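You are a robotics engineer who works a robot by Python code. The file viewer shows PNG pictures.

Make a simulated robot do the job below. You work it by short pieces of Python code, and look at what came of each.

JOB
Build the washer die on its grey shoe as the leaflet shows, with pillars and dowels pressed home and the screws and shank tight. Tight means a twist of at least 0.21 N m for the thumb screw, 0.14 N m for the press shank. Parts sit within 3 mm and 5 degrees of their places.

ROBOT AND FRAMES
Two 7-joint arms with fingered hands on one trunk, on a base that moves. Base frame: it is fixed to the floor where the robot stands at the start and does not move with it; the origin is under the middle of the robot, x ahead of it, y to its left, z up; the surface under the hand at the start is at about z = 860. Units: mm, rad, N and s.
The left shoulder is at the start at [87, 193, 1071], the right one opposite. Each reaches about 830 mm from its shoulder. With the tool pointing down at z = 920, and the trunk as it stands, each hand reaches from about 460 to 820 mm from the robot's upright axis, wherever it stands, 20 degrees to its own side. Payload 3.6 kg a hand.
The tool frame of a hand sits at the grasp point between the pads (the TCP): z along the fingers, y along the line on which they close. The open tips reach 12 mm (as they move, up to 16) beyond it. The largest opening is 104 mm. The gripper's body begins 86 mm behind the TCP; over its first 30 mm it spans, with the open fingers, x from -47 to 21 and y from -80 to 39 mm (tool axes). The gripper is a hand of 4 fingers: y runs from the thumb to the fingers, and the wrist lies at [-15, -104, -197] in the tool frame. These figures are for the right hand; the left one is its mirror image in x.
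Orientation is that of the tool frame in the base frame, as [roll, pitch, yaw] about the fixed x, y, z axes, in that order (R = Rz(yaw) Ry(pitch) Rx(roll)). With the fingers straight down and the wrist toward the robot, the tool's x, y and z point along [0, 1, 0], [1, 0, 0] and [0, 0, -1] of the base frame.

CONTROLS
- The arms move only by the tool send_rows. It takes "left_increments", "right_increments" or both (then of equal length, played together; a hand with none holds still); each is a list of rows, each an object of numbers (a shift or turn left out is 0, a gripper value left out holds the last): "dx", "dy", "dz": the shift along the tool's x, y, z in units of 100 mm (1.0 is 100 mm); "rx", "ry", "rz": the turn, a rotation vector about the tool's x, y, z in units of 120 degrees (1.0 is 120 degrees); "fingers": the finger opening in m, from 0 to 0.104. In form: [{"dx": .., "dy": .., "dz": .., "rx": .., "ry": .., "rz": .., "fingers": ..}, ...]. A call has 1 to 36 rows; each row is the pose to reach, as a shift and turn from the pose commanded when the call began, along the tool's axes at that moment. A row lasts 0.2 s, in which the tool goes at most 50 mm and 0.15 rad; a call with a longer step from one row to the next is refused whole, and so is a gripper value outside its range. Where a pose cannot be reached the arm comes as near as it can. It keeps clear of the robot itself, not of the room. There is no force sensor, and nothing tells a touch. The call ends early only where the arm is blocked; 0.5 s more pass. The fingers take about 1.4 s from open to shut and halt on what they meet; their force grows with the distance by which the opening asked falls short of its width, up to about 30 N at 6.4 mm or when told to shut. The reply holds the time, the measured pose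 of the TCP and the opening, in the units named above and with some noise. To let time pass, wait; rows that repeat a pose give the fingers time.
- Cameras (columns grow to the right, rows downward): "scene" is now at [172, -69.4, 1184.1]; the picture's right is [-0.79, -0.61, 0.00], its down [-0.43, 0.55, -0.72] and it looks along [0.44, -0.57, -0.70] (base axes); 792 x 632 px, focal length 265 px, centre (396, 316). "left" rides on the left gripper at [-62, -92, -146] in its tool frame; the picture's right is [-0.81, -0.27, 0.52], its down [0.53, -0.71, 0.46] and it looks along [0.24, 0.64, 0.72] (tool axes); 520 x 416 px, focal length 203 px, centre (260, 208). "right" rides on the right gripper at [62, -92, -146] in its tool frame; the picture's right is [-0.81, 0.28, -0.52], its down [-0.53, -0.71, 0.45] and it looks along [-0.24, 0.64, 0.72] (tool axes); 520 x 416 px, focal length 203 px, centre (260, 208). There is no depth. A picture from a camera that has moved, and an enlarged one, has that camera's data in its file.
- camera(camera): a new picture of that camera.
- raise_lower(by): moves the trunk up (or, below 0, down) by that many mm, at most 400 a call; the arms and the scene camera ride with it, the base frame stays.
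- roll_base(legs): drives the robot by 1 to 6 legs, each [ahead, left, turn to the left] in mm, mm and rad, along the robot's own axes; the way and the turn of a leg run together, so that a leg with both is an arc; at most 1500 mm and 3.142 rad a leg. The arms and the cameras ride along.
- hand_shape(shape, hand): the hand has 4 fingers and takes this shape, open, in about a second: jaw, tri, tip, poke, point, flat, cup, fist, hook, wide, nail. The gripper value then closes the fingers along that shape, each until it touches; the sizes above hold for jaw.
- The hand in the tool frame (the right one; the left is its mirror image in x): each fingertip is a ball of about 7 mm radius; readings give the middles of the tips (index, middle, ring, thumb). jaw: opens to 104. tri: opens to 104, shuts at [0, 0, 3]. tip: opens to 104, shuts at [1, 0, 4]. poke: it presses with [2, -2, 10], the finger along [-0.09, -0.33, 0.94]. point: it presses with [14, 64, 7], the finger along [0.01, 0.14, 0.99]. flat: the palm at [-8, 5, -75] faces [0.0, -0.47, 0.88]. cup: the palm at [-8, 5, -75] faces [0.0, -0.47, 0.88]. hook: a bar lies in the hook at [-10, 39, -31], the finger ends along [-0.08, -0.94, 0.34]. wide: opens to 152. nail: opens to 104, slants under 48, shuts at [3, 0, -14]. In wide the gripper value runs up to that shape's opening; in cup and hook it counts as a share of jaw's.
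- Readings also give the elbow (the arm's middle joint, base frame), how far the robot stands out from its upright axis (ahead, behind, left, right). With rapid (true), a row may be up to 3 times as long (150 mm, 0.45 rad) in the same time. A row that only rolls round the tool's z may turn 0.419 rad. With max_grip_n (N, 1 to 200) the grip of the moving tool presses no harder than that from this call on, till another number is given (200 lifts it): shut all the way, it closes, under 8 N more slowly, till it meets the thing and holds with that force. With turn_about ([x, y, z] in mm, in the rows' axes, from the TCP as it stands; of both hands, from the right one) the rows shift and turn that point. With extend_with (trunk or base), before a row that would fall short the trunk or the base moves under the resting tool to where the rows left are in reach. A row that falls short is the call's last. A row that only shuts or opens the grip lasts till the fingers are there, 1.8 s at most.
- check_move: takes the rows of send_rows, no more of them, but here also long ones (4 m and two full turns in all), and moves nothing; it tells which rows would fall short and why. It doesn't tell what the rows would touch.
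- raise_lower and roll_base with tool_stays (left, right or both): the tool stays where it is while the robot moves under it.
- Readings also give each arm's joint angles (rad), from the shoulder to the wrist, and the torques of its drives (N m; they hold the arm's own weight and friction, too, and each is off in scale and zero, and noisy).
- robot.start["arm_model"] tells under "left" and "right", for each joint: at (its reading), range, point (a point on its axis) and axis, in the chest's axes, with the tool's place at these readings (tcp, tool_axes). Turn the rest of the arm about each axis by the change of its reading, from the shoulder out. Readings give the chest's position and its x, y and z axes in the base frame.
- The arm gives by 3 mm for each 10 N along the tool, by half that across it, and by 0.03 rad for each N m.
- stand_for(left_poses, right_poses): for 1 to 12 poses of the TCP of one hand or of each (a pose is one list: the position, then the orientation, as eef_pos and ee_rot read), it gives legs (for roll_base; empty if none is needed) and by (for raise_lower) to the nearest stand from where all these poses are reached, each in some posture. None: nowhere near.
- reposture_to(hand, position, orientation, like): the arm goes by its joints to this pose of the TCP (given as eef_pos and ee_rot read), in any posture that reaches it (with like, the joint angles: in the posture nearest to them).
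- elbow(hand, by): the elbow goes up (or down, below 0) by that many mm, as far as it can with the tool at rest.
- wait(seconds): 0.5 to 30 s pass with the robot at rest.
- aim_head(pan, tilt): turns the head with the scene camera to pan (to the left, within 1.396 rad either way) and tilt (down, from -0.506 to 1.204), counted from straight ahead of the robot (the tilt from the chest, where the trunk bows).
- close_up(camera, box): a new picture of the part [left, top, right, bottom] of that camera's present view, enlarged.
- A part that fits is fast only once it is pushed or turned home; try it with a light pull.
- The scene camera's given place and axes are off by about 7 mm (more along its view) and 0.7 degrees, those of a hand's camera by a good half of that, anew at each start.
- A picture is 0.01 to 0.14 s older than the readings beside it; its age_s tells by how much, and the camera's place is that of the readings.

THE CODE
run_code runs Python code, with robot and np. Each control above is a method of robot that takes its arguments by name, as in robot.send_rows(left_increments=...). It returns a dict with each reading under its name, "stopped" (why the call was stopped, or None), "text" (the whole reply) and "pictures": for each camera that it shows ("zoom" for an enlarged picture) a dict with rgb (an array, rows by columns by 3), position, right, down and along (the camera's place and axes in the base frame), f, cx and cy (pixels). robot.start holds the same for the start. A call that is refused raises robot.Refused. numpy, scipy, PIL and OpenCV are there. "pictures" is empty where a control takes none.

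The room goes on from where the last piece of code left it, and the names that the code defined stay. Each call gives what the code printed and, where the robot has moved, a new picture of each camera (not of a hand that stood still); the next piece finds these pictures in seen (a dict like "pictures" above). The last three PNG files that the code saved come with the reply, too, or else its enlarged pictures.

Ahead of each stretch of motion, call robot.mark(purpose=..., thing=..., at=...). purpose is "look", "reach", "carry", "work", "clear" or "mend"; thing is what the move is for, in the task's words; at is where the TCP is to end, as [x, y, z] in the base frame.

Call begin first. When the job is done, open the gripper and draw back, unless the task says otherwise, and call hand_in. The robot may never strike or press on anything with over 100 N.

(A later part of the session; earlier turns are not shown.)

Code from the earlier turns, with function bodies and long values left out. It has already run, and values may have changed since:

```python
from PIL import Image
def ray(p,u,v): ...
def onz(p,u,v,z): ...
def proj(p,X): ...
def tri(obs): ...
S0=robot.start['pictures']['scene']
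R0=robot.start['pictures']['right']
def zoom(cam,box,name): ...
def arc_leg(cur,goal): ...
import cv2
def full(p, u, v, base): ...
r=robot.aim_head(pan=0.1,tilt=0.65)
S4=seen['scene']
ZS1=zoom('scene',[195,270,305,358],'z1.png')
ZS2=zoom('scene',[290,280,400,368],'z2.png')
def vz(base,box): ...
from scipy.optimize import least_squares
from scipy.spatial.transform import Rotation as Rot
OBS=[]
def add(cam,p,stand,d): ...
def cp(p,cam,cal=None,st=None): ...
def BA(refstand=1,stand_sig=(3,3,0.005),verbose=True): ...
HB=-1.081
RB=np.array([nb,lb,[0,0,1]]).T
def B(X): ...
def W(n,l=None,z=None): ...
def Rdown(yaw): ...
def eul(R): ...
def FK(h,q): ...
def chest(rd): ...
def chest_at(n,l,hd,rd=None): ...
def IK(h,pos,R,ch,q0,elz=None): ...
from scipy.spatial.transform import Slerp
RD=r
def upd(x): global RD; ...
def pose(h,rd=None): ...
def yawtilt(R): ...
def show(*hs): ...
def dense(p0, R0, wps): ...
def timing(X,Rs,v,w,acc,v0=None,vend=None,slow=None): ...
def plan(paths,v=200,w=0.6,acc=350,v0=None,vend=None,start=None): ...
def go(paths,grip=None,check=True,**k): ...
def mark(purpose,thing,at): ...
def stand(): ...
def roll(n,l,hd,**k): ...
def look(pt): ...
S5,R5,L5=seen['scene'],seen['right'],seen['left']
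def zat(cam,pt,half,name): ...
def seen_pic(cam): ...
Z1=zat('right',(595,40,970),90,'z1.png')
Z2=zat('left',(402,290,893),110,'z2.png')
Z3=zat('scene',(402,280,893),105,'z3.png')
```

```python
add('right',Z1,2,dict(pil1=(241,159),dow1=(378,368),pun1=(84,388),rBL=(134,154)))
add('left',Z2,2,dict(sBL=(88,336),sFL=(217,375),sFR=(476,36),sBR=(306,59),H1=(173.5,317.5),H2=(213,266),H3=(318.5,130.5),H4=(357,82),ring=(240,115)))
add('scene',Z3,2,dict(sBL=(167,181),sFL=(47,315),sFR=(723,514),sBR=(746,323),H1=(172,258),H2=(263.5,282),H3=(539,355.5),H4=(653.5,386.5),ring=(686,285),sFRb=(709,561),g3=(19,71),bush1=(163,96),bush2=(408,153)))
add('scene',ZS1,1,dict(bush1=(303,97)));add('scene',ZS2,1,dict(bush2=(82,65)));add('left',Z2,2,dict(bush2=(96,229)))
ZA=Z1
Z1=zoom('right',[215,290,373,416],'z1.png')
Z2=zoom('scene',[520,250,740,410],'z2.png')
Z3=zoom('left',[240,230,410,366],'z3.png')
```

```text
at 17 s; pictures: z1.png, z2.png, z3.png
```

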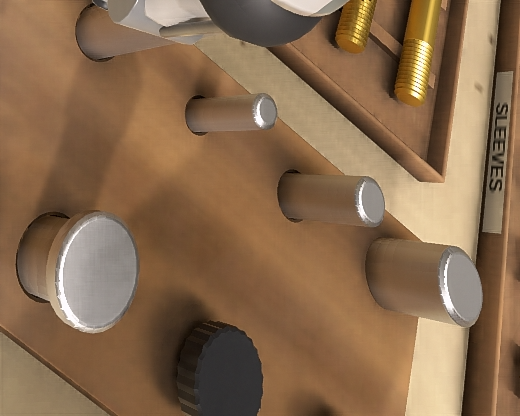

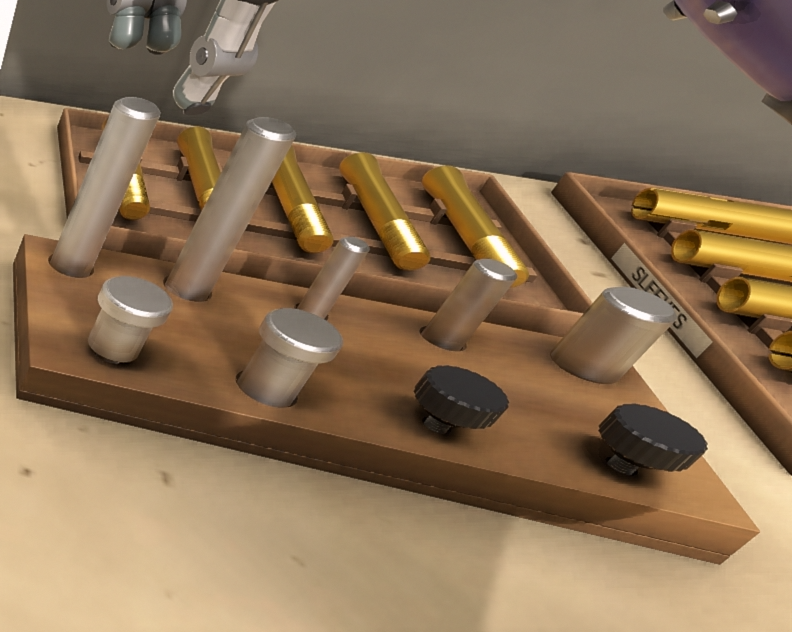

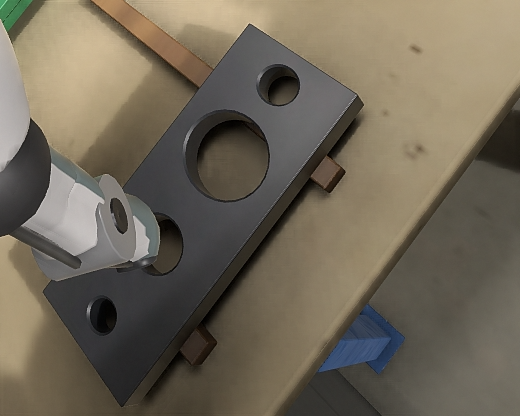

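```python
add('right',Z1,2,dict(dow1=(266,111),dow2=(372,201.5),shank=(463,287),pun2=(98,271)))
add('scene',Z2,2,dict(pil1=(137,106),pil2=(272,127),dow1=(354,243),dow2=(496,268),shank=(640,303),pun1=(136,295),pun2=(303,328),scr1=(465,386),scr2=(657,427),rBL=(24,236),rFL=(29,368),rFR=(760,532),rFRb=(720,563)))
add('left',Z3,2,dict(kBR=(250,23),kFR=(358,96),kBL=(43,290),k4=(278.5,85),k3=(226.5,156),k1=(102,316)))
OBS[:]=[o for o in OBS if o[3] not in ('dFL','yFL') and not (o[0]=='right' and o[3] in ('rFR','rFRb','kBR'))]
P,SD=BA()
for n in P: print(n,np.round(B(P[n]),1),np.round(SD[n],1))
def width(p,cam,X,a,b):
    q=cp(p,cam);d=(np.array(X)-q['position'])@q['along'];return np.linalg.norm(np.array(a)-b)*d/q['f']
print(stand())
```

```text
scene [3.829 4.979 0.512] [-5.344 10.002 -1.529] sd [0.37  0.514 0.288] [0.939 0.594 0.33 ]
left [-0.803 -2.279  4.423] [-4.06  -7.532  0.438] sd [0.768 0.779 0.476] [1.69  1.99  0.568]
right [-5.655  1.384  2.505] [-2.618  7.329 -2.189] sd [0.548 0.579 0.626] [1.272 1.521 0.727]
stand 0 [ 0.064  0.205 -0.458] [0.23  0.298 0.51 ]
stand 2 [ 0.278  0.245 -0.913] [0.233 0.335 0.463]
scene 0 876 rms 0.62 []
scene 1 1906 rms 0.39 []
scene 1 1906 rms 0.31 []
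left 1 756 rms 0.82 []
right 0 407 rms 0.89 [('kBL', [0.2, 2.3]), ('kFR', [-2.5, 1.0]), ('gBL', [-0.5, 2.0])]
right 0 311 rms 0.91 [('pun1', [1.0, -2.3])]
scene 0 1001 rms 0.90 [('scr1', [2.8, 0.3])]
scene 1 841 rms 0.87 [('pun1', [0.3, -2.3])]
left 1 529 rms 0.99 [('shank', [2.1, -0.1]), ('pun1', [-1.5, 2.1])]
right 1 604 rms 0.83 [('scr1', [0.8, -2.0]), ('scr2', [1.5, -2.2])]
scene 1 1398 rms 0.68 []
scene 0 751 rms 0.86 [('gFR', [-2.3, 1.1])]
scene 1 806 rms 0.79 [('k1', [2.0, -0.0])]
left 1 455 rms 0.62 []
scene 1 955 rms 0.34 []
scene 1 762 rms 0.39 []
right 1 498 rms 0.96 []
left 2 529 rms 1.34 [('H1', [-0.4, -2.1]), ('H2', [-0.1, -2.1])]
scene 2 1906 rms 0.58 []
scene 1 806 rms 0.50 []
right 0 407 rms 0.47 []
scene 0 751 rms 0.46 []
right 2 588 rms 1.07 [('pun1', [-0.0, 2.0]), ('rBL', [-2.2, 0.0])]
left 2 481 rms 0.73 [('ring', [-0.3, -2.4])]
scene 2 998 rms 0.71 []
scene 1 1906 rms 0.51 []
scene 1 1906 rms 1.14 []
left 2 481 rms 0.53 []
right 2 669 rms 0.39 []
scene 2 956 rms 0.66 [('rFL', [1.1, -2.3])]
left 2 622 rms 0.41 []
H1 [403.7 386.1 891.5] [0.5 0.4 0.9]
H2 [403.8 340.2 891.5] [0.4 0.4 0.9]
H3 [403.6 216.2 891.5] [0.4 0.4 0.9]
H4 [403.5 170.2 891.4] [0.4 0.4 0.9]
btnL [ 321.9 -333.6  882.6] [1.3 2.5 2.2]
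btnS [617.5 711.5 878.1] [3.  0.8 1.7]
bush1 [527.4 463.9 886.4] [5.  2.  2.9]
bush2 [526.5 315.5 884.3] [0.7 0.6 1.1]
d1 [ 410.  -365.4  884.2] [1.2 3.3 2.3]
d2 [ 422.6 -409.6  884.1] [1.5 3.7 2.3]
d3 [ 431.4 -444.5  884.7] [1.8 4.1 2.5]
d4 [ 445.3 -491.9  883.3] [2.2 4.7 2.6]
d5 [ 456.3 -530.3  882.1] [2.5 5.  2.7]
dBL [ 427.4 -334.1  886.9] [1.1 3.5 2.4]
dow1 [596.9 -56.2 927.3] [0.4 0.5 0.8]
dow2 [ 597.  -112.2  927.3] [0.4 0.6 0.8]
g1 [515.  674.  892.3] [2.  0.6 1.4]
g2 [515.6 613.2 891.5] [1.9 0.6 1.4]
g3 [515.3 550.9 891.5] [1.7 0.6 1.4]
gBL [543.7 691.  891. ] [2.7 0.7 1.6]
gBR [543.1 535.  891.8] [1.7 0.7 1.4]
gFL [488.9 691.9 890. ] [2.3 0.6 1.5]
gFR [486.8 533.7 892.1] [1.6 0.6 1.4]
k1 [329.8 676.  888.8] [0.7 0.5 1. ]
k2 [329.3 637.2 889.1] [1.3 0.6 1.2]
k3 [329.  589.5 889. ] [0.6 0.5 1. ]
k4 [329.4 551.2 889.4] [0.5 0.5 0.9]
kBL [357.4 690.4 889.7] [0.8 0.5 1.1]
kBR [356.3 535.3 890.4] [0.6 0.4 0.9]
kFL [302.5 692.4 888.2] [1.4 0.7 1.2]
kFR [301.8 535.8 888.7] [0.5 0.5 0.9]
pil1 [596.5  55.4 979.5] [0.4 0.6 0.8]
pil2 [595.9  -0.4 979.7] [0.4 0.7 0.8]
pun1 [527.6  42.9 920.5] [0.4 0.5 0.8]
pun2 [526.9 -22.8 920.7] [0.4 0.5 0.8]
rBL [619.6  77.8 883.2] [0.5 0.8 1.1]
rFL [505.5  78.  883.6] [0.5 0.5 0.8]
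rFLb [505.6  77.9 862.8] [0.5 0.7 0.9]
rFR [ 502.8 -189.4  884.9] [0.4 1.4 1. ]
rFRb [ 503.9 -190.1  863.6] [0.4 1.5 1.1]
ring [491.8 163.7 870. ] [0.5 0.5 1. ]
sBL [453.9 418.  890.9] [0.6 0.4 1. ]
sBR [453.1 138.7 891.3] [0.4 0.4 0.9]
sFL [354.2 417.6 891.1] [0.6 0.4 0.9]
sFR [354.1 138.7 891. ] [0.3 0.4 0.8]
sFRb [353.7 138.3 862.3] [0.4 0.4 1. ]
scr1 [527.2 -88.6 907.7] [0.4 0.8 0.8]
scr2 [ 527.1 -154.3  907.2] [0.4 1.2 0.9]
shank [ 596.6 -168.1  923. ] [0.4 0.6 0.8]
spr1 [706.8 711.2 906.4] [8.4 2.8 3.2]
y1 [ 393.2 -135.2  872.1] [0.4 0.8 1. ]
y2 [ 377.1 -169.4  872.9] [0.4 0.8 0.9]
y3 [ 357.5 -213.2  873.1] [0.4 0.8 0.9]
y4 [ 341.2 -246.3  874.5] [0.7 2.2 2.1]
yBL [ 426.2 -132.6  870.5] [0.4 1.  1.1]
yBR [ 360.2 -271.8  874.2] [0.8 2.5 2.2]
yFR [ 309.3 -248.3  876.1] [0.8 2.1 2.1]
(np.float64(-79.0), np.float64(124.8), np.float64(14.84))
at 17 s; pictures: none, as the robot has not moved
```

```python
def gpos(c,yaw,dy=0,dx=0):
    R=Rdown(yaw) if np.isscalar(yaw) else yaw
    return np.array(c,float)-B(R[:,1])*dy-B(R[:,0])*dx
def fingers(h,mm,grip=None,n=1):
    a={h+'_increments':[dict(fingers=mm/1000)]*n}
    if grip: a['max_grip_n']=grip
    x=upd(robot.send_rows(**a));show(h);return x
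g=gpos((596.5,55.4,945),12,1.3)
mark('reach','first pillar',g)
go({'right':[((g[0],g[1],990),12,46,12),(g,12,46)]},v=120)
fingers('right',0)
Z1=zat('right',(596,55,935),70,'z1.png')
Z2=zat('scene',(596,55,935),66,'z2.png')
```

```text
right t 18.6 pos [596.3  55.2 944.9] yaw 12.2 lean [-0.    0.18] w 45.2 tri elbow [ 332. -175. 1010.]
   tips [[8.7, 30.1, 4.0], [-8.7, 30.1, 4.6], [-25.0, -7.0, -54.4], [0.4, -30.5, 3.0]] q [1.829, 0.75, -0.819, 1.627, 0.892, -1.581, 0.644] tq [16.07, 2.66, 6.13, 1.8, -0.42, 0.59, 0.06]
right t 20.9 pos [595.9  55.5 944.3] yaw 11.8 lean [ 0.22 -0.07] w 10.4 tri elbow [ 332. -175. 1010.]
   tips [[8.7, 10.4, 2.3], [-8.3, 11.6, 4.0], [-25.6, -7.1, -61.3], [-0.4, -15.6, 3.0]] q [1.827, 0.749, -0.82, 1.627, 0.885, -1.581, 0.648] tq [16.76, 1.31, 5.74, 1.88, -0.13, 0.38, 0.05]
at 21 s; pictures: scene, right, z1.png, z2.png
```

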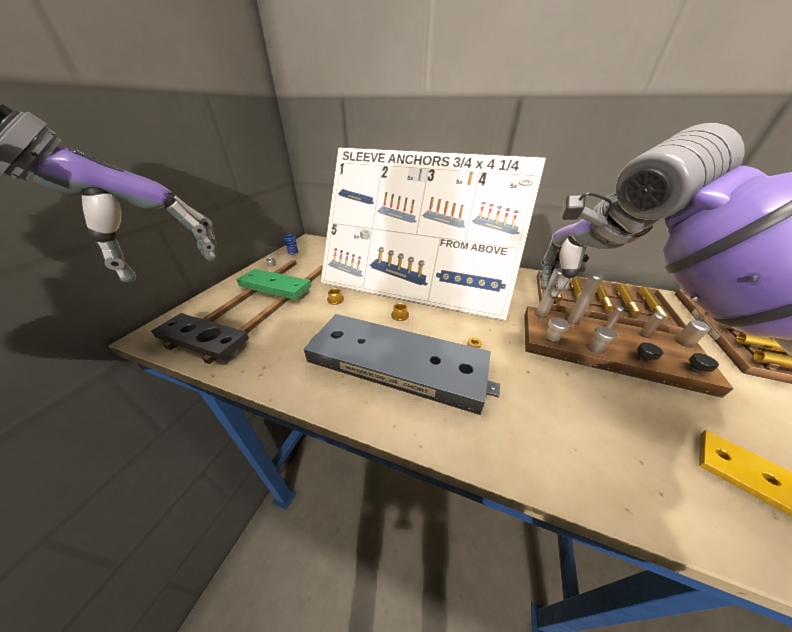

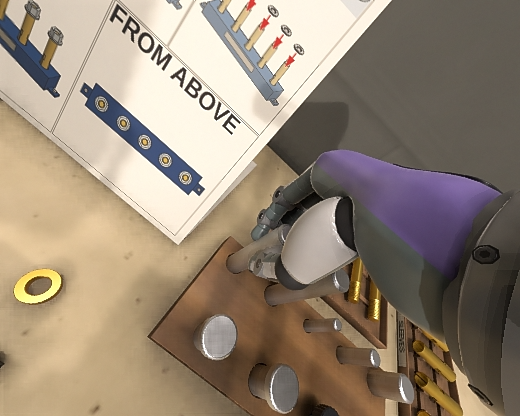

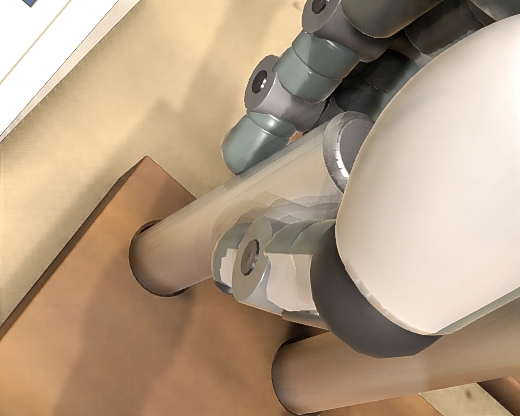

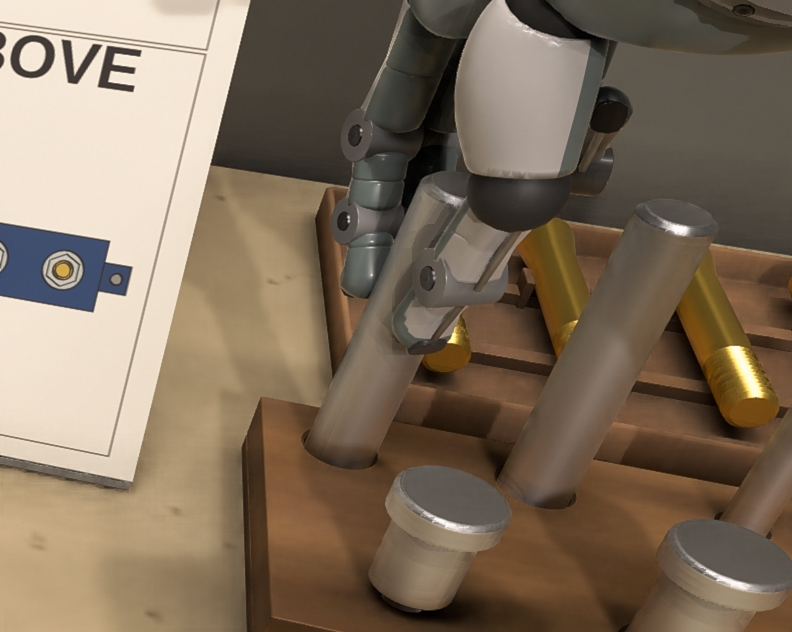

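```python
p,R=pose('right');b=B(p)
t=gpos((403.7,386.1,981),40,-0.9)
mark('carry','first pillar',t)
go({'right':[((b[0],b[1],1008),11.8,None,25),((500,160,1012),25,None,80),((t[0],t[1],1005),40,None,20),(t,40)]},v=180,v0=(25,70))
Z1=zat('right',(403.7,386,910),45,'z1.png')
Z2=zat('scene',(403.7,386,935),66,'z2.png')
Z3=zat('left',(403.7,386,935),60,'z3.png')
```

```text
right t 24.6 pos [404.6 390.3 981.7] yaw 40.1 lean [-0.03 -0.1 ] w 7.1 tri elbow [ 353.   42. 1075.]
   tips [[9.9, 9.0, 3.9], [-9.8, 10.8, 5.4], [-24.2, -4.5, -66.4], [4.2, -13.2, 1.8]] q [2.135, 0.066, -1.19, 1.571, 0.986, -1.59, 0.937] tq [17.76, 0.36, 7.61, 0.65, -0.7, 0.54, 0.06]
at 25 s; pictures: scene, right, z1.png, z2.png, z3.png
```

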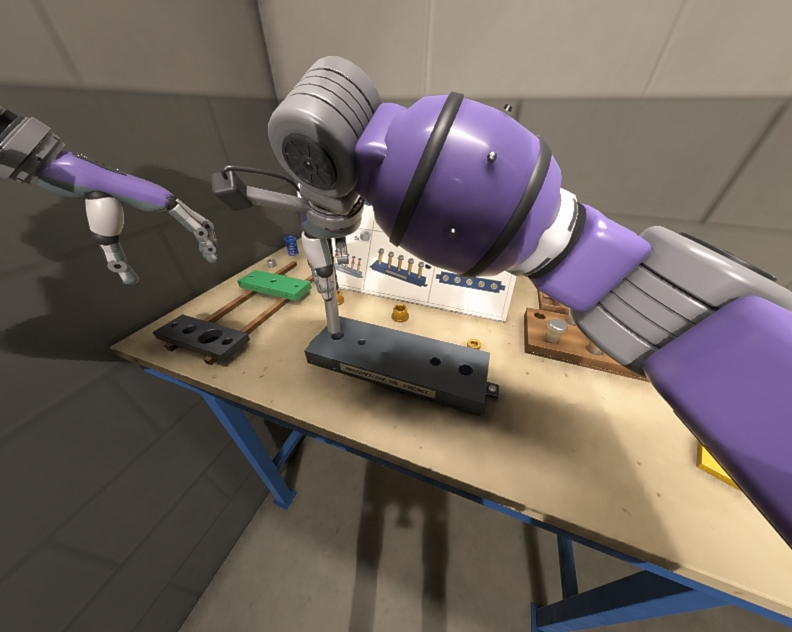

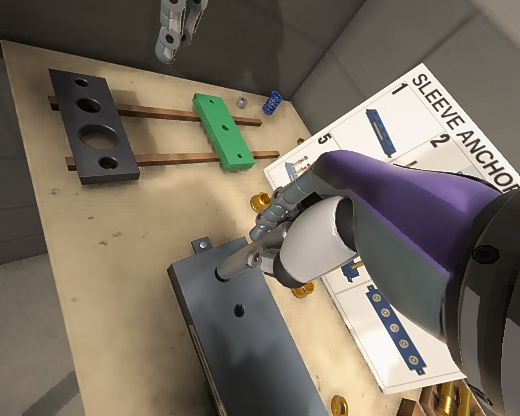

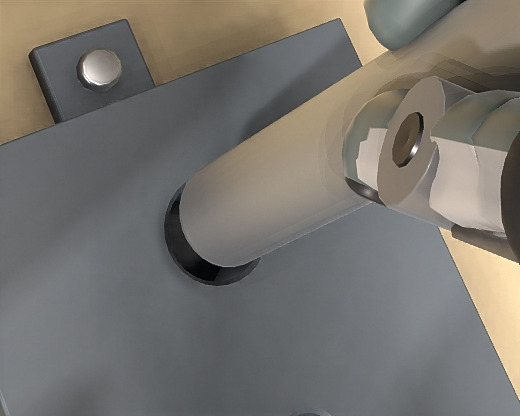

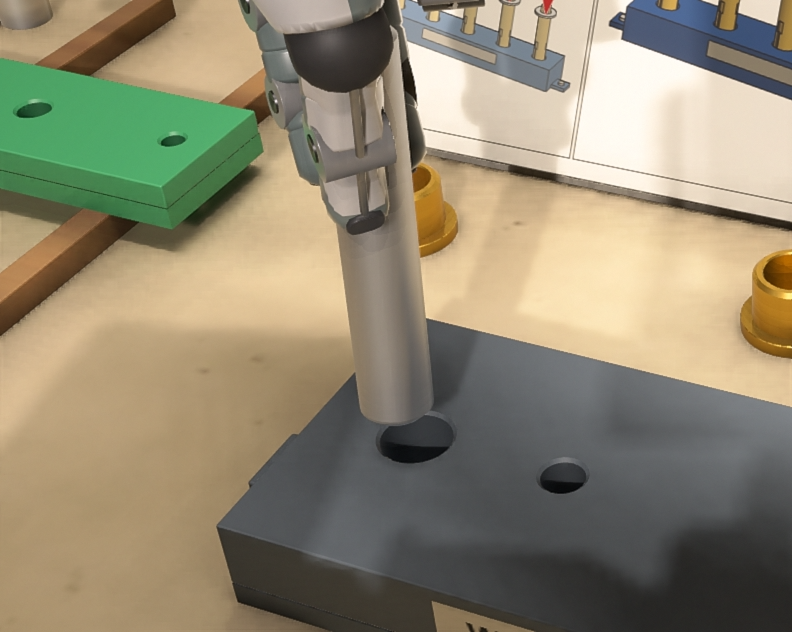

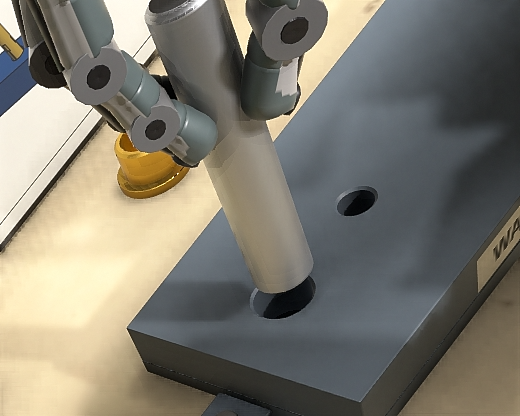

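```python
from scipy.ndimage import map_coordinates,gaussian_filter
def projN(q,X):
    d=np.asarray(X)@RB.T-q['position'];z=d@q['along']
    return np.c_[q['cx']+q['f']*(d@q['right'])/z,q['cy']+q['f']*(d@q['down'])/z]
def basis(A,d,C):
    v=C-A;v=v-(v@d)*d;D=np.linalg.norm(v);u=v/D;return u,np.cross(d,u),D
def axd(a=0,b=0): d=np.array([a,b,1.]);return d/np.linalg.norm(d)
def sil(A,d,r,C,s0,s1,side,n=14):
    u,w,D=basis(A,d,C);an=np.arccos(min(r/D,1))
    return A+r*(np.cos(an)*u+side*np.sin(an)*w)+np.linspace(s0,s1,n)[:,None]*d
def arc(A,d,r,C,a0=-75,a1=75,n=16):
    u,w,D=basis(A,d,C);t=np.radians(np.linspace(a0,a1,n))[:,None]
    return A+r*(np.cos(t)*u+np.sin(t)*w)
def seg(a,b,n=14,m=0.06): return np.array(a,float)+np.linspace(m,1-m,n)[:,None]*(np.array(b,float)-a)
def edges(img,uv,rad):
    t=np.gradient(uv,axis=0);t/=np.linalg.norm(t,axis=1)[:,None]+1e-9;nn=np.c_[-t[:,1],t[:,0]]
    s=np.arange(-rad-1,rad+1.01,.25);prof=0
    for k in (-2,-1,0,1,2):
        pts=uv[:,None]+s[None,:,None]*nn[:,None]+k*t[:,None]-.5
        prof=prof+np.stack([map_coordinates(img[...,c],[pts[...,1],pts[...,0]],order=1,mode='nearest') for c in range(3)],-1)/5
    g=np.linalg.norm(prof[:,8:]-prof[:,:-8],axis=2);s=s[4:-4]
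    i=np.argmax(g*np.exp(-.5*(s/rad)**2),axis=1);G=g[np.arange(len(i)),i]
    ok=(G>0.06)&(i>0)&(i<len(s)-1)&(uv[:,0]>3)&(uv[:,1]>3)&(uv[:,0]<img.shape[1]-3)&(uv[:,1]<img.shape[0]-3)
    return uv+s[i][:,None]*nn,nn,ok
def fit(model,x0,sig,pics,rads=(9,5,3,2),name='fit.png',offs=None,labels=None,crop=True,quiet=False):
    # model(x,i,C)-> list of curves (bench frame) seen in picture i from C
    x0=np.array(x0,float);x=x0.copy();sig=np.array(sig,float)
    qs=[cp(p,c) for c,p in pics];Cs=[B(q['position']) for q in qs]
    if offs is not None:
        for q,o in zip(qs,offs): q['cx']=q['cx']+o[0];q['cy']=q['cy']+o[1]
    ims=[gaussian_filter(np.log(p['rgb'].astype(float)+25),(.8,.8,0)) for c,p in pics]
    for rad in rads:
        E=[[edges(ims[i],projN(qs[i],c),rad) for c in model(x,i,Cs[i])] for i in range(len(pics))]
        def res(y):
            o=[]
            for i in range(len(pics)):
                for c,(e,nn,ok) in zip(model(y,i,Cs[i]),E[i]): o.append((((projN(qs[i],c)-e)*nn).sum(1))[ok])
            return np.concatenate(o+[(y-x0)/sig])
        s=least_squares(res,x,loss='cauchy',f_scale=max(.8,rad/3),x_scale=sig);x=s.x
    sd=np.sqrt(np.diag(np.linalg.pinv(s.jac.T@s.jac)))
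    if not quiet: print('fit',np.round(x,3),'sd',np.round(sd,3),'med px %.2f'%np.median(np.abs(s.fun)))
    if name:
        tiles=[]
        for i,(c,p) in enumerate(pics):
            im=np.ascontiguousarray(p['rgb'].copy());al=[]
            for cu in model(x,i,Cs[i]):
                uv=projN(qs[i],cu);al.append(uv)
                for a in uv: cv2.circle(im,(int((a[0]-.5)*16),int((a[1]-.5)*16)),18,(255,0,255),-1,cv2.LINE_AA,4)
            if crop and al:
                al=np.vstack(al);lo=np.maximum(al.min(0)-40,0).astype(int);hi=(al.max(0)+40).astype(int);im=im[lo[1]:max(hi[1],lo[1]+10),lo[0]:max(hi[0],lo[0]+10)]
            if im.size: k=min(520/im.shape[0],620/im.shape[1]);im=cv2.resize(im,None,fx=k,fy=k,interpolation=cv2.INTER_CUBIC);tiles.append(np.pad(im,((0,521-im.shape[0]),(0,4),(0,0))))
        Image.fromarray(np.hstack(tiles)).save(name)
    return x
def hit(cam,p,u,v,z): return B(onz(cp(p,cam),u,v,z))
def tri3(obs):
    X,e=tri([(cp(p,c),u,v) for c,p,u,v in obs]);print('tri',np.round(B(X),1),e);return B(X)
pics=[('right',Z1),('scene',Z2),('left',Z3)]
for (c,p),uv in zip(pics,[(217,231),(416,436),(283,296)]): print(c,projN(cp(p,c),[B(P['H1'])]),uv)
A0=tri3([('right',Z1,229,218),('scene',Z2,396,400),('left',Z3,282,271)])
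def mpin(x,i,C):
    A=x[:3];d=axd(x[3],x[4]);s1=[35,50,45][i]
    return [sil(A,d,x[5],C,2,s1,1),sil(A,d,x[5],C,2,s1,-1),arc(A,d,x[5],C)]
x=fit(mpin,[*A0,0,0,9],[5,5,5,.1,.1,1],pics,rads=(14,9,5,3,2))
```

```text
right [[223.066 227.697]] (217, 231)
scene [[416.758 436.534]] (416, 436)
left [[282.982 295.276]] (283, 296)
tri [398.8 387.4 907.9] [[4.0, -5.3], [-0.1, 1.8], [2.5, -0.4]]
fit [399.364 387.625 907.224   0.087   0.     10.057] sd [0.117 0.068 0.162 0.005 0.003 0.037] med px 0.23
at 25 s; pictures: fit.png
```

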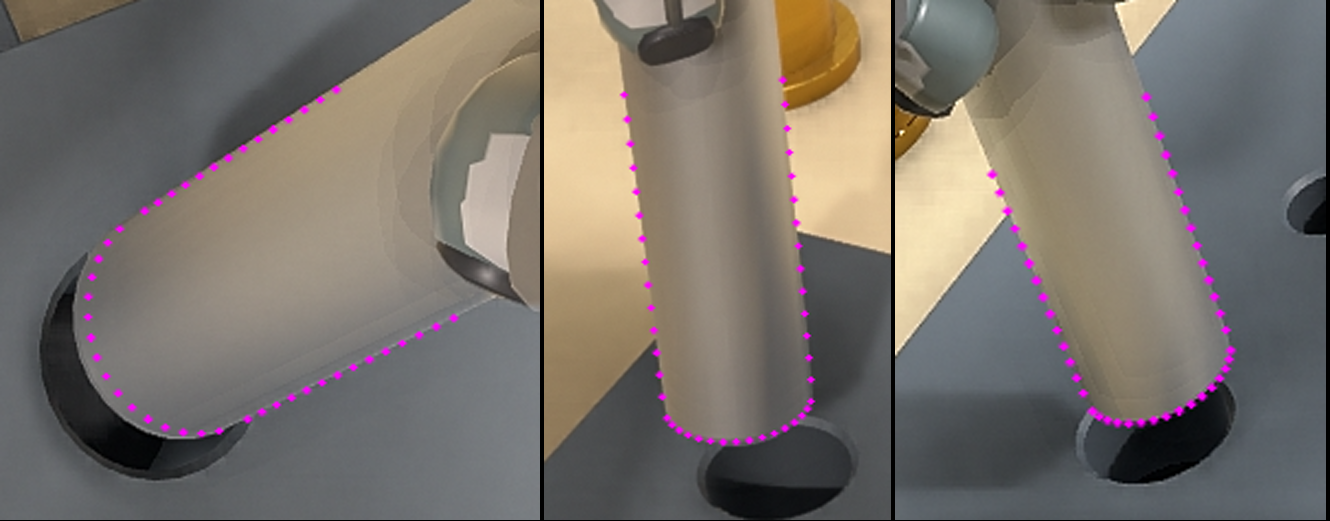

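```python
add('right',Z1,2,dict(H1=(217,231),sBL=(339,18)))
add('scene',Z2,2,dict(H1=(416,436),H2=(563,476),sFL=(217,527)))
add('left',Z3,2,dict(H1=(283,296),H2=(357,200.5),sBL=(127,328),sFL=(360,402)))
def upright(h,A,d,target,yaw=0):
    # tool pose (bench pos, R) that brings held point A with axis d to target, axis vertical
    p,R=pose(h);ax=np.cross(W(d),[0,0,1.]);s=np.linalg.norm(ax)
    Rc=Rot.from_rotvec(ax/s*np.arcsin(s)).as_matrix() if s>1e-9 else np.eye(3)
    Rc=Rot.from_euler('z',np.radians(yaw)).as_matrix()@Rc
    return B(W(target)-Rc@(W(A)-p)),Rc@R
H1=B(P['H1'])
t,Rt=upright('right',x[:3],axd(x[3],x[4]),(H1[0],H1[1],899))
t2=t-[0,0,18];print(t,t2)
mark('carry','first pillar',t2)
go({'right':[(t,Rt,None,0),(t2,Rt)]},v=40,w=0.15)
Z1=zat('right',(403.7,386,910),45,'z1.png')
Z2=zat('scene',(403.7,386,925),66,'z2.png')
Z3=zat('left',(403.7,386,925),60,'z3.png')
```

```text
[402.439 388.756 973.651] [402.439 388.756 955.651]
right t 26.2 pos [402.2 386.5 954. ] yaw 40.1 lean [4.66 0.1 ] w 7.0 tri elbow [ 355.   36. 1058.]
   tips [[12.0, 5.9, 2.9], [-8.8, 12.0, 5.8], [-24.2, -4.5, -66.4], [1.6, -12.6, 2.4]] q [2.086, 0.094, -1.253, 1.679, 0.873, -1.573, 0.998] tq [17.27, -0.35, 7.55, 0.88, -0.6, 0.52, 0.08]
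at 26 s; pictures: scene, right, z1.png, z2.png, z3.png
```

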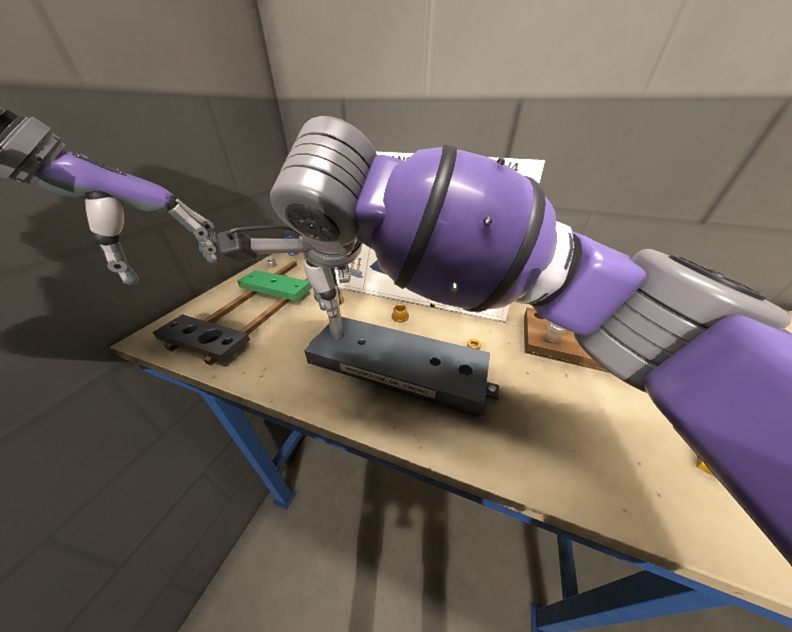

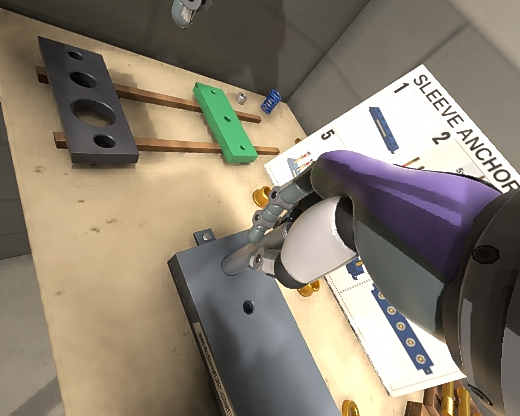

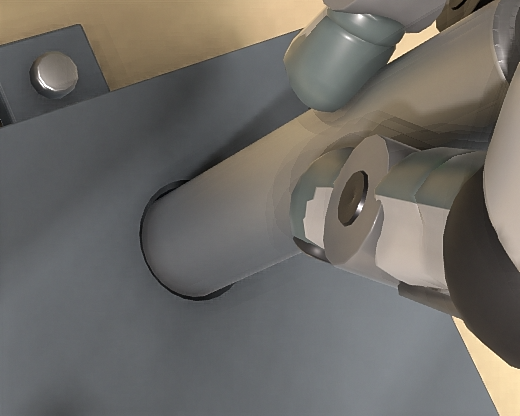

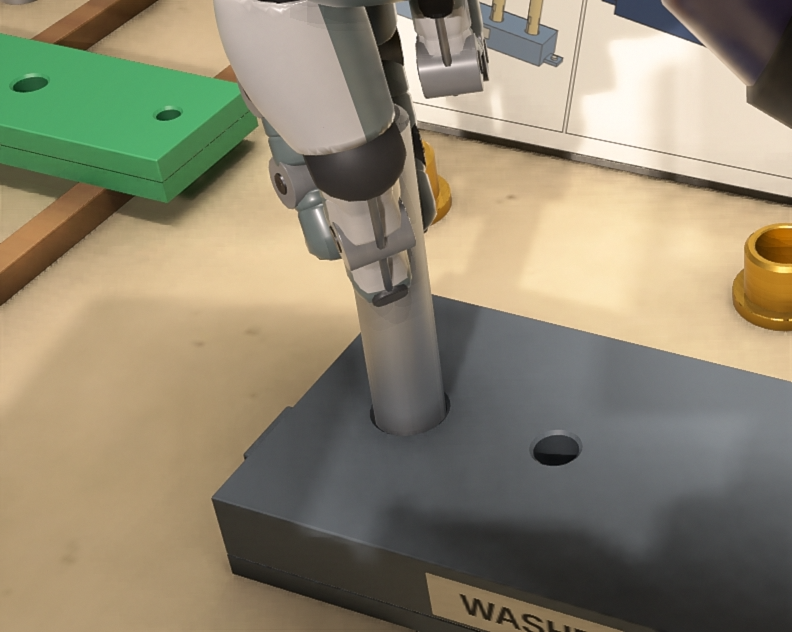

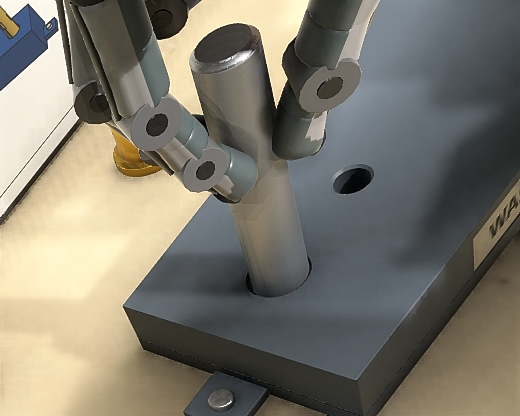

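```python
def zon(cam,p,u,v,nl):
    o,d=ray(cp(p,cam),u,v);o=B(o);d=B(d);k=((np.array(nl[:2])-o[:2])@d[:2])/(d[:2]@d[:2]);X=o+k*d
    return round(X[2],1),np.round(X[:2]-nl[:2],1)
print(zon('left',Z3,223,46,H1))
def push(h,dzs,grip=None,f=None):
    p,R=pose(h);rows=[]
    for dz in dzs:
        d=R.T@(W(dz) if not np.isscalar(dz) else np.array([0,0,dz]))/100;row=dict(dx=float(d[0]),dy=float(d[1]),dz=float(d[2]))
        if f is not None: row['fingers']=f/1000
        rows.append(row)
    a={h+'_increments':rows}
    if grip: a['max_grip_n']=grip
    x=upd(robot.send_rows(**a));print('asked',dzs[-1],'went',np.round(B(pose(h)[0]-p),1));show(h);return x
mark('work','first pillar',B(pose('right')[0])-[0,0,15])
push('right',[-3,-7,-11,-14,-16])
Z3=zat('left',(403.7,386,935),60,'z3.png')
```

```text
(np.float64(990.1), array([-1.4, -1.3]))
asked -16 went [-0.6  1.2 -9. ]
right t 27.4 pos [401.6 387.7 945. ] yaw 40.1 lean [4.9  0.52] w 7.9 tri elbow [ 357.   34. 1052.]
   tips [[12.0, 5.9, 2.9], [-7.7, 13.1, 4.6], [-24.2, -4.5, -66.4], [1.4, -12.5, 1.7]] q [2.065, 0.096, -1.264, 1.682, 0.848, -1.555, 1.002] tq [11.26, 0.92, 3.09, -0.28, 0.26, -0.56, -0.11]
at 27 s; pictures: scene, right, z3.png
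```

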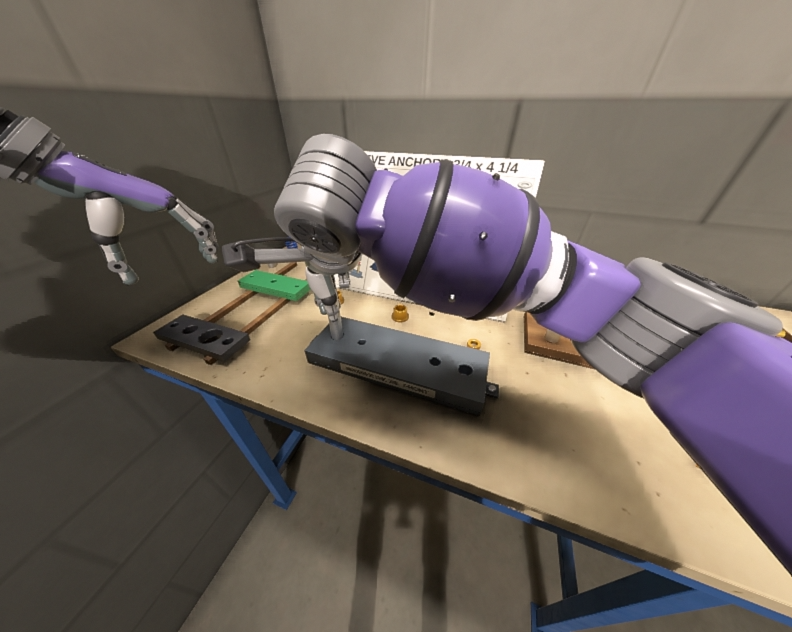

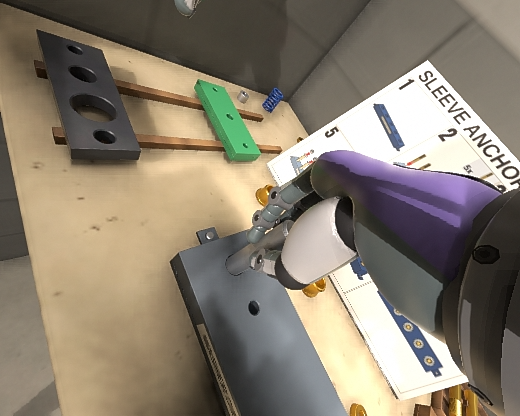

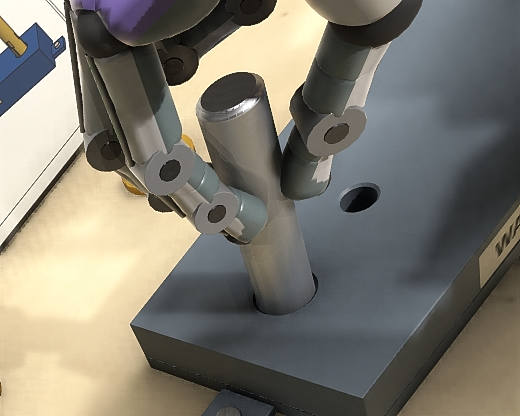

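```python
print(zon('left',Z3,232,92,H1))
def wrench(h,rd,ref):
    q=rd[h+'_joint angles'];p,R,pts,ax=FK(h,q);c,Rc=chest(rd)
    J=np.array([np.r_[np.cross(a,(p-o)/1000),a] for a,o in zip(ax,pts)])
    dt=np.array(rd[h+'_joint torques'])-np.array(ref[h+'_joint torques']);w=1/np.array([.5,.5,.25,.2,.1,.06,.03])
    F=np.linalg.lstsq(np.vstack([J*w[:,None],np.diag([0,0,0,1,1,1.])*2]),np.r_[dt*w,np.zeros(6)],rcond=None)[0]
    return np.round(B(Rc@F[:3]),1),np.round(B(Rc@F[3:]),2)
ref={'right_joint torques':[17.27, -0.35, 7.55, 0.88, -0.6, 0.52, 0.08]}
print(wrench('right',RD,ref))
push('right',[-2,-4,-6,-7])
print(wrench('right',RD,ref))
Z3=zat('left',(403.7,386,935),60,'z3.png')
```

```text
(np.float64(981.2), array([-0.6, -0.5]))
(array([  1.2,  -1.4, -12.4]), array([ 0.08, -0.12,  0.02]))
asked -7 went [-4.5  5.1 -1.4]
right t 28.7 pos [397.1 392.9 943.6] yaw 40.6 lean [5.13 0.92] w 9.3 tri elbow [ 354.   36. 1049.]
   tips [[2.3, 8.4, 2.9], [-6.9, 15.2, 5.0], [-24.2, -4.5, -66.4], [-4.4, -12.4, 1.2]] q [2.059, 0.087, -1.267, 1.684, 0.838, -1.546, 1.007] tq [7.07, 6.13, -1.4, -3.71, 0.57, -3.58, -0.59]
(array([  7.3,  -8.3, -21.9]), array([-0.6 ,  0.21, -0.18]))
at 29 s; pictures: scene, right, z3.png
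```

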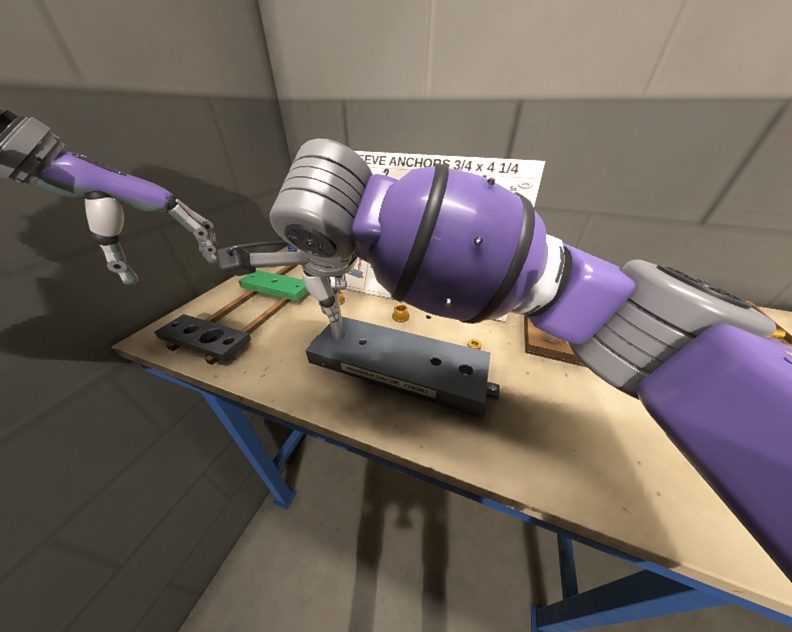

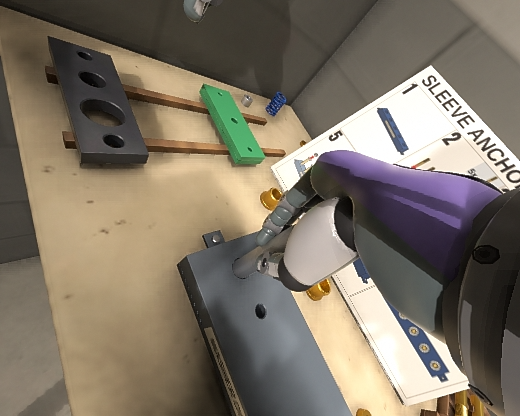

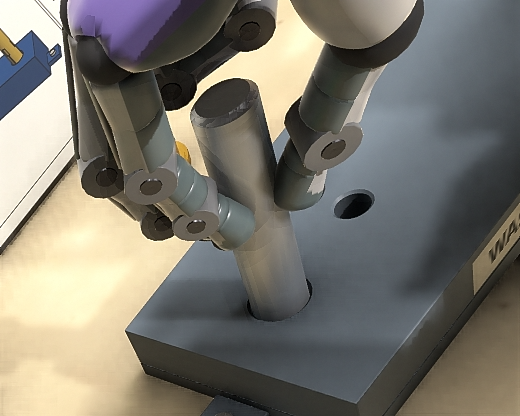

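```python
print(zon('left',Z3,224,98,H1), projN(cp(Z3,'left'),[B(P['H2']),B(P['sBL']),B(P['sFL'])]))
Zp=Z3
mark('work','first pillar',B(pose('right')[0])+[0,0,2])
push('right',[4,9,13,16,18])
print(wrench('right',RD,ref))
Z3=zat('left',(403.7,386,935),60,'z3.png')
```

```text
(np.float64(980.2), array([0.6, 0.5])) [[355.187 199.965]
 [125.78  328.084]
 [360.603 399.785]]
asked 18 went [0.5 0.7 2. ]
right t 29.9 pos [397.6 393.5 945.6] yaw 40.8 lean [4.18 0.28] w 8.9 tri elbow [ 355.   36. 1055.]
   tips [[2.3, 8.4, 2.9], [-7.1, 15.1, 5.8], [-24.2, -4.5, -66.4], [-4.1, -11.5, 0.6]] q [2.08, 0.087, -1.272, 1.676, 0.873, -1.548, 1.005] tq [21.16, 6.69, 9.26, -2.23, -2.36, -2.43, -0.48]
(array([  8. , -11.7,   8.8]), array([-0.73,  0.34, -0.17]))
at 30 s; pictures: scene, z3.png
```

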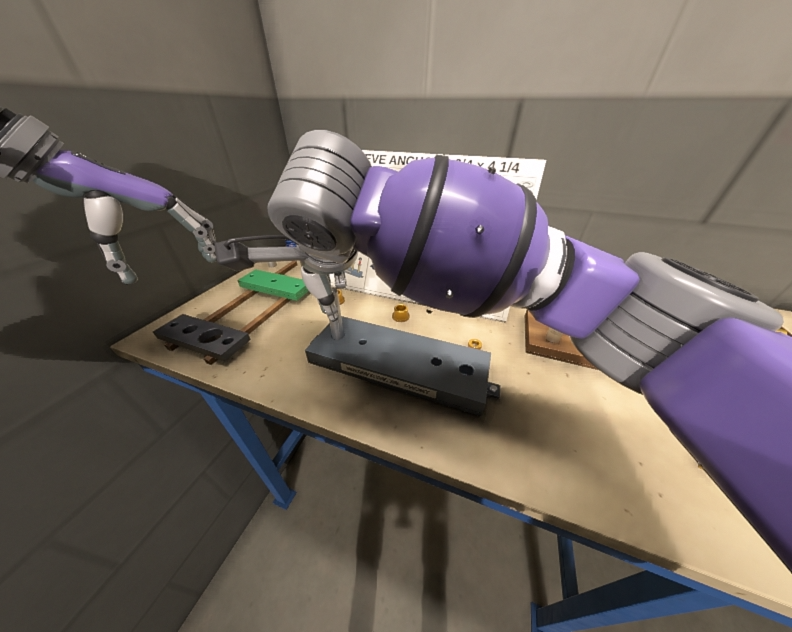

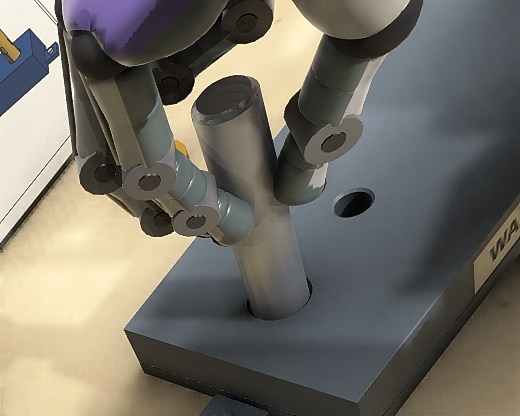

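```python
mark('work','first pillar',(402.5,386.5,951))
fingers('right',30)
ref=RD
Z3=zat('left',(403.7,386,935),60,'z1.png');Zrel=Z3
fingers('right',0,grip=12)
print(wrench('right',RD,ref))
push('right',[1.5,3,3.5])
print(wrench('right',RD,ref))
Z3=zat('left',(403.7,386,935),60,'z3.png')
```

```text
right t 31.4 pos [402.1 386.9 950. ] yaw 39.9 lean [ 4.69 -0.12] w 31.4 tri elbow [ 355.   32. 1059.]
   tips [[9.5, 22.7, 4.3], [-8.7, 22.4, 4.2], [-24.2, -6.8, -55.9], [0.9, -22.9, 3.0]] q [2.087, 0.094, -1.267, 1.676, 0.873, -1.562, 1.004] tq [16.73, -0.87, 6.63, 0.04, -0.58, 0.31, 0.04]
right t 33.1 pos [402.3 386.6 950.2] yaw 40.0 lean [ 4.69 -0.04] w 12.1 tri elbow [ 355.   32. 1059.]
   tips [[8.6, 11.7, 4.2], [-7.4, 14.3, 4.3], [-24.9, -7.1, -58.7], [-0.4, -13.6, 3.4]] q [2.087, 0.094, -1.267, 1.674, 0.873, -1.562, 1.004] tq [16.27, -0.45, 6.65, 0.56, -0.12, 0.07, -0.01]
(array([-1.6, -3.2,  0.1]), array([0.26, 0.1 , 0.19]))
asked 3.5 went [0.5 0.7 1.2]
right t 34.1 pos [402.8 387.4 951.4] yaw 40.1 lean [ 4.64 -0.14] w 11.2 tri elbow [ 354.   37. 1057.]
   tips [[8.6, 11.7, 4.2], [-9.3, 14.1, 4.3], [-25.0, -4.2, -64.8], [-0.4, -13.6, 3.4]] q [2.089, 0.091, -1.265, 1.67, 0.874, -1.564, 1.0] tq [19.13, -0.12, 8.74, 0.54, -1.2, 0.63, 0.09]
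(array([-0.2, -2.2,  5.3]), array([ 0.44, -0.12,  0.14]))
at 34 s; pictures: scene, right, z1.png, z3.png
```

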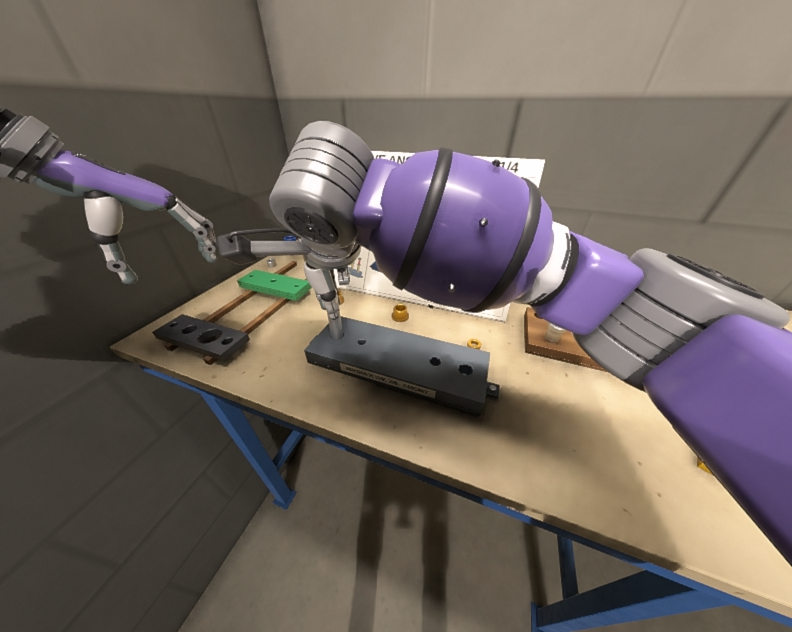

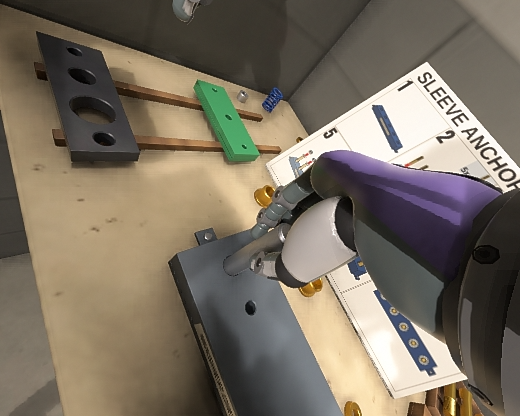

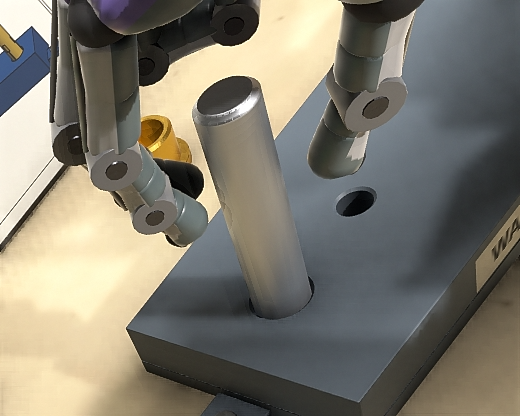

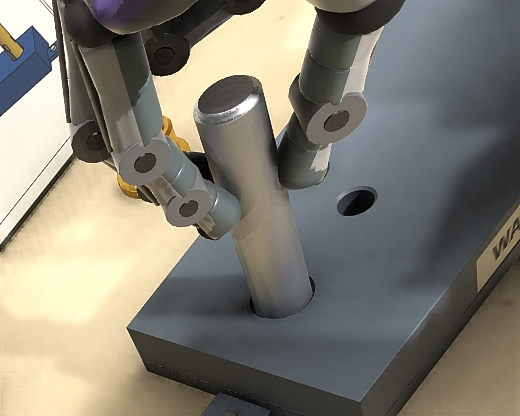

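```python
push('right',[1.5,2.5])
print(wrench('right',RD,ref))
Z3=zat('left',(403.7,386,935),60,'z3.png')
```

```text
asked 2.5 went [0.3 0.2 1.9]
right t 35.0 pos [403.1 387.5 953.3] yaw 40.1 lean [ 4.64 -0.14] w 10.3 tri elbow [ 355.   32. 1059.]
   tips [[8.6, 11.7, 4.2], [-9.3, 14.1, 4.3], [-24.4, -5.2, -66.3], [-0.4, -13.6, 3.4]] q [2.091, 0.093, -1.262, 1.672, 0.878, -1.566, 1.0] tq [21.67, -0.15, 10.38, 0.1, -1.64, 0.61, -0.03]
(array([ 1.5, -1.3, 10.9]), array([-0.15,  0.21,  0.12]))
at 35 s; pictures: scene, z3.png
```

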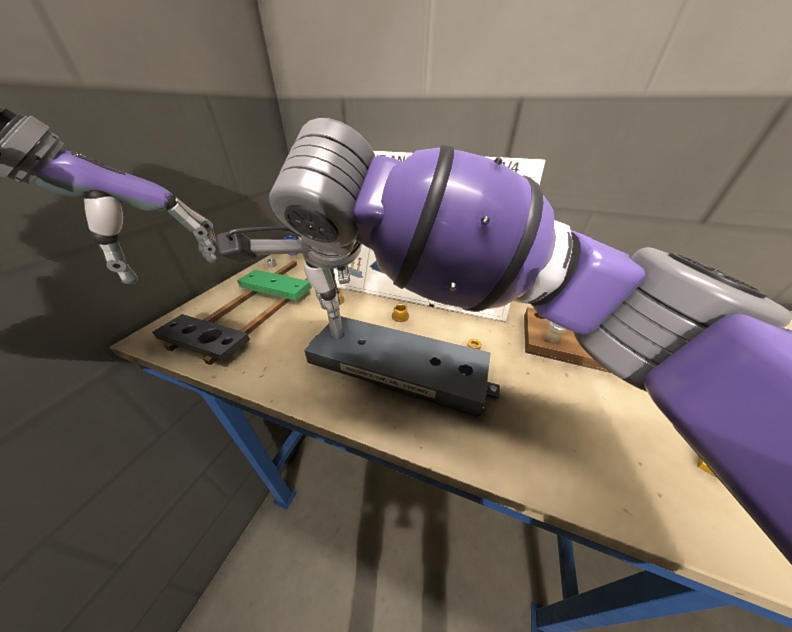

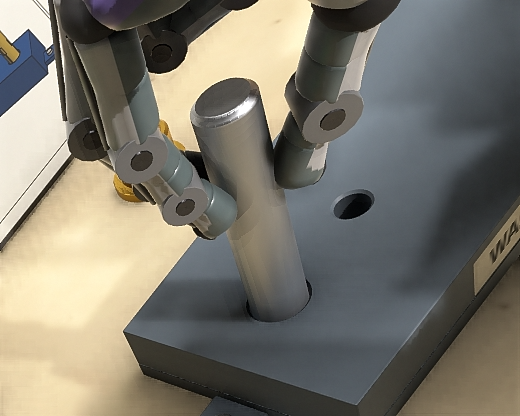

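```python
b=B(pose('right')[0])
mark('clear','first pillar',(b[0],b[1],1005))
fingers('right',36)
g=gpos((596.9,-56.2,912),8,1.3)
mark('reach','thin dowel',g)
go({'right':[((b[0]-3,b[1],1018),None,36,22),((500,60,1025),20,36,120),((g[0],g[1]-2,1000),8,32,35),((g[0],g[1],948),8,32)]},v=220)
Z1=zat('right',(597,-56,915),45,'z1.png')
```

```text
right t 36.5 pos [401.3 387.6 955.9] yaw 40.1 lean [ 4.63 -0.22] w 33.7 tri elbow [ 355.   34. 1058.]
   tips [[10.2, 26.1, 3.6], [-8.8, 25.1, 5.4], [-25.3, -7.1, -55.4], [0.4, -25.6, 3.6]] q [2.098, 0.089, -1.258, 1.667, 0.881, -1.569, 0.997] tq [16.18, -0.17, 6.8, 0.17, -0.55, 0.33, 0.02]
right t 40.3 pos [595.3 -56.3 946.9] yaw 8.0 lean [-0.01  0.29] w 32.0 tri elbow [ 285. -252. 1036.]
   tips [[9.2, 23.1, 4.2], [-8.8, 22.8, 4.1], [-24.3, -7.3, -55.4], [0.0, -23.8, 3.3]] q [1.864, 1.058, -0.922, 1.646, 1.079, -1.422, 0.585] tq [13.87, 3.38, 6.6, 0.8, -0.34, 0.59, 0.06]
at 40 s; pictures: scene, right, z1.png
```

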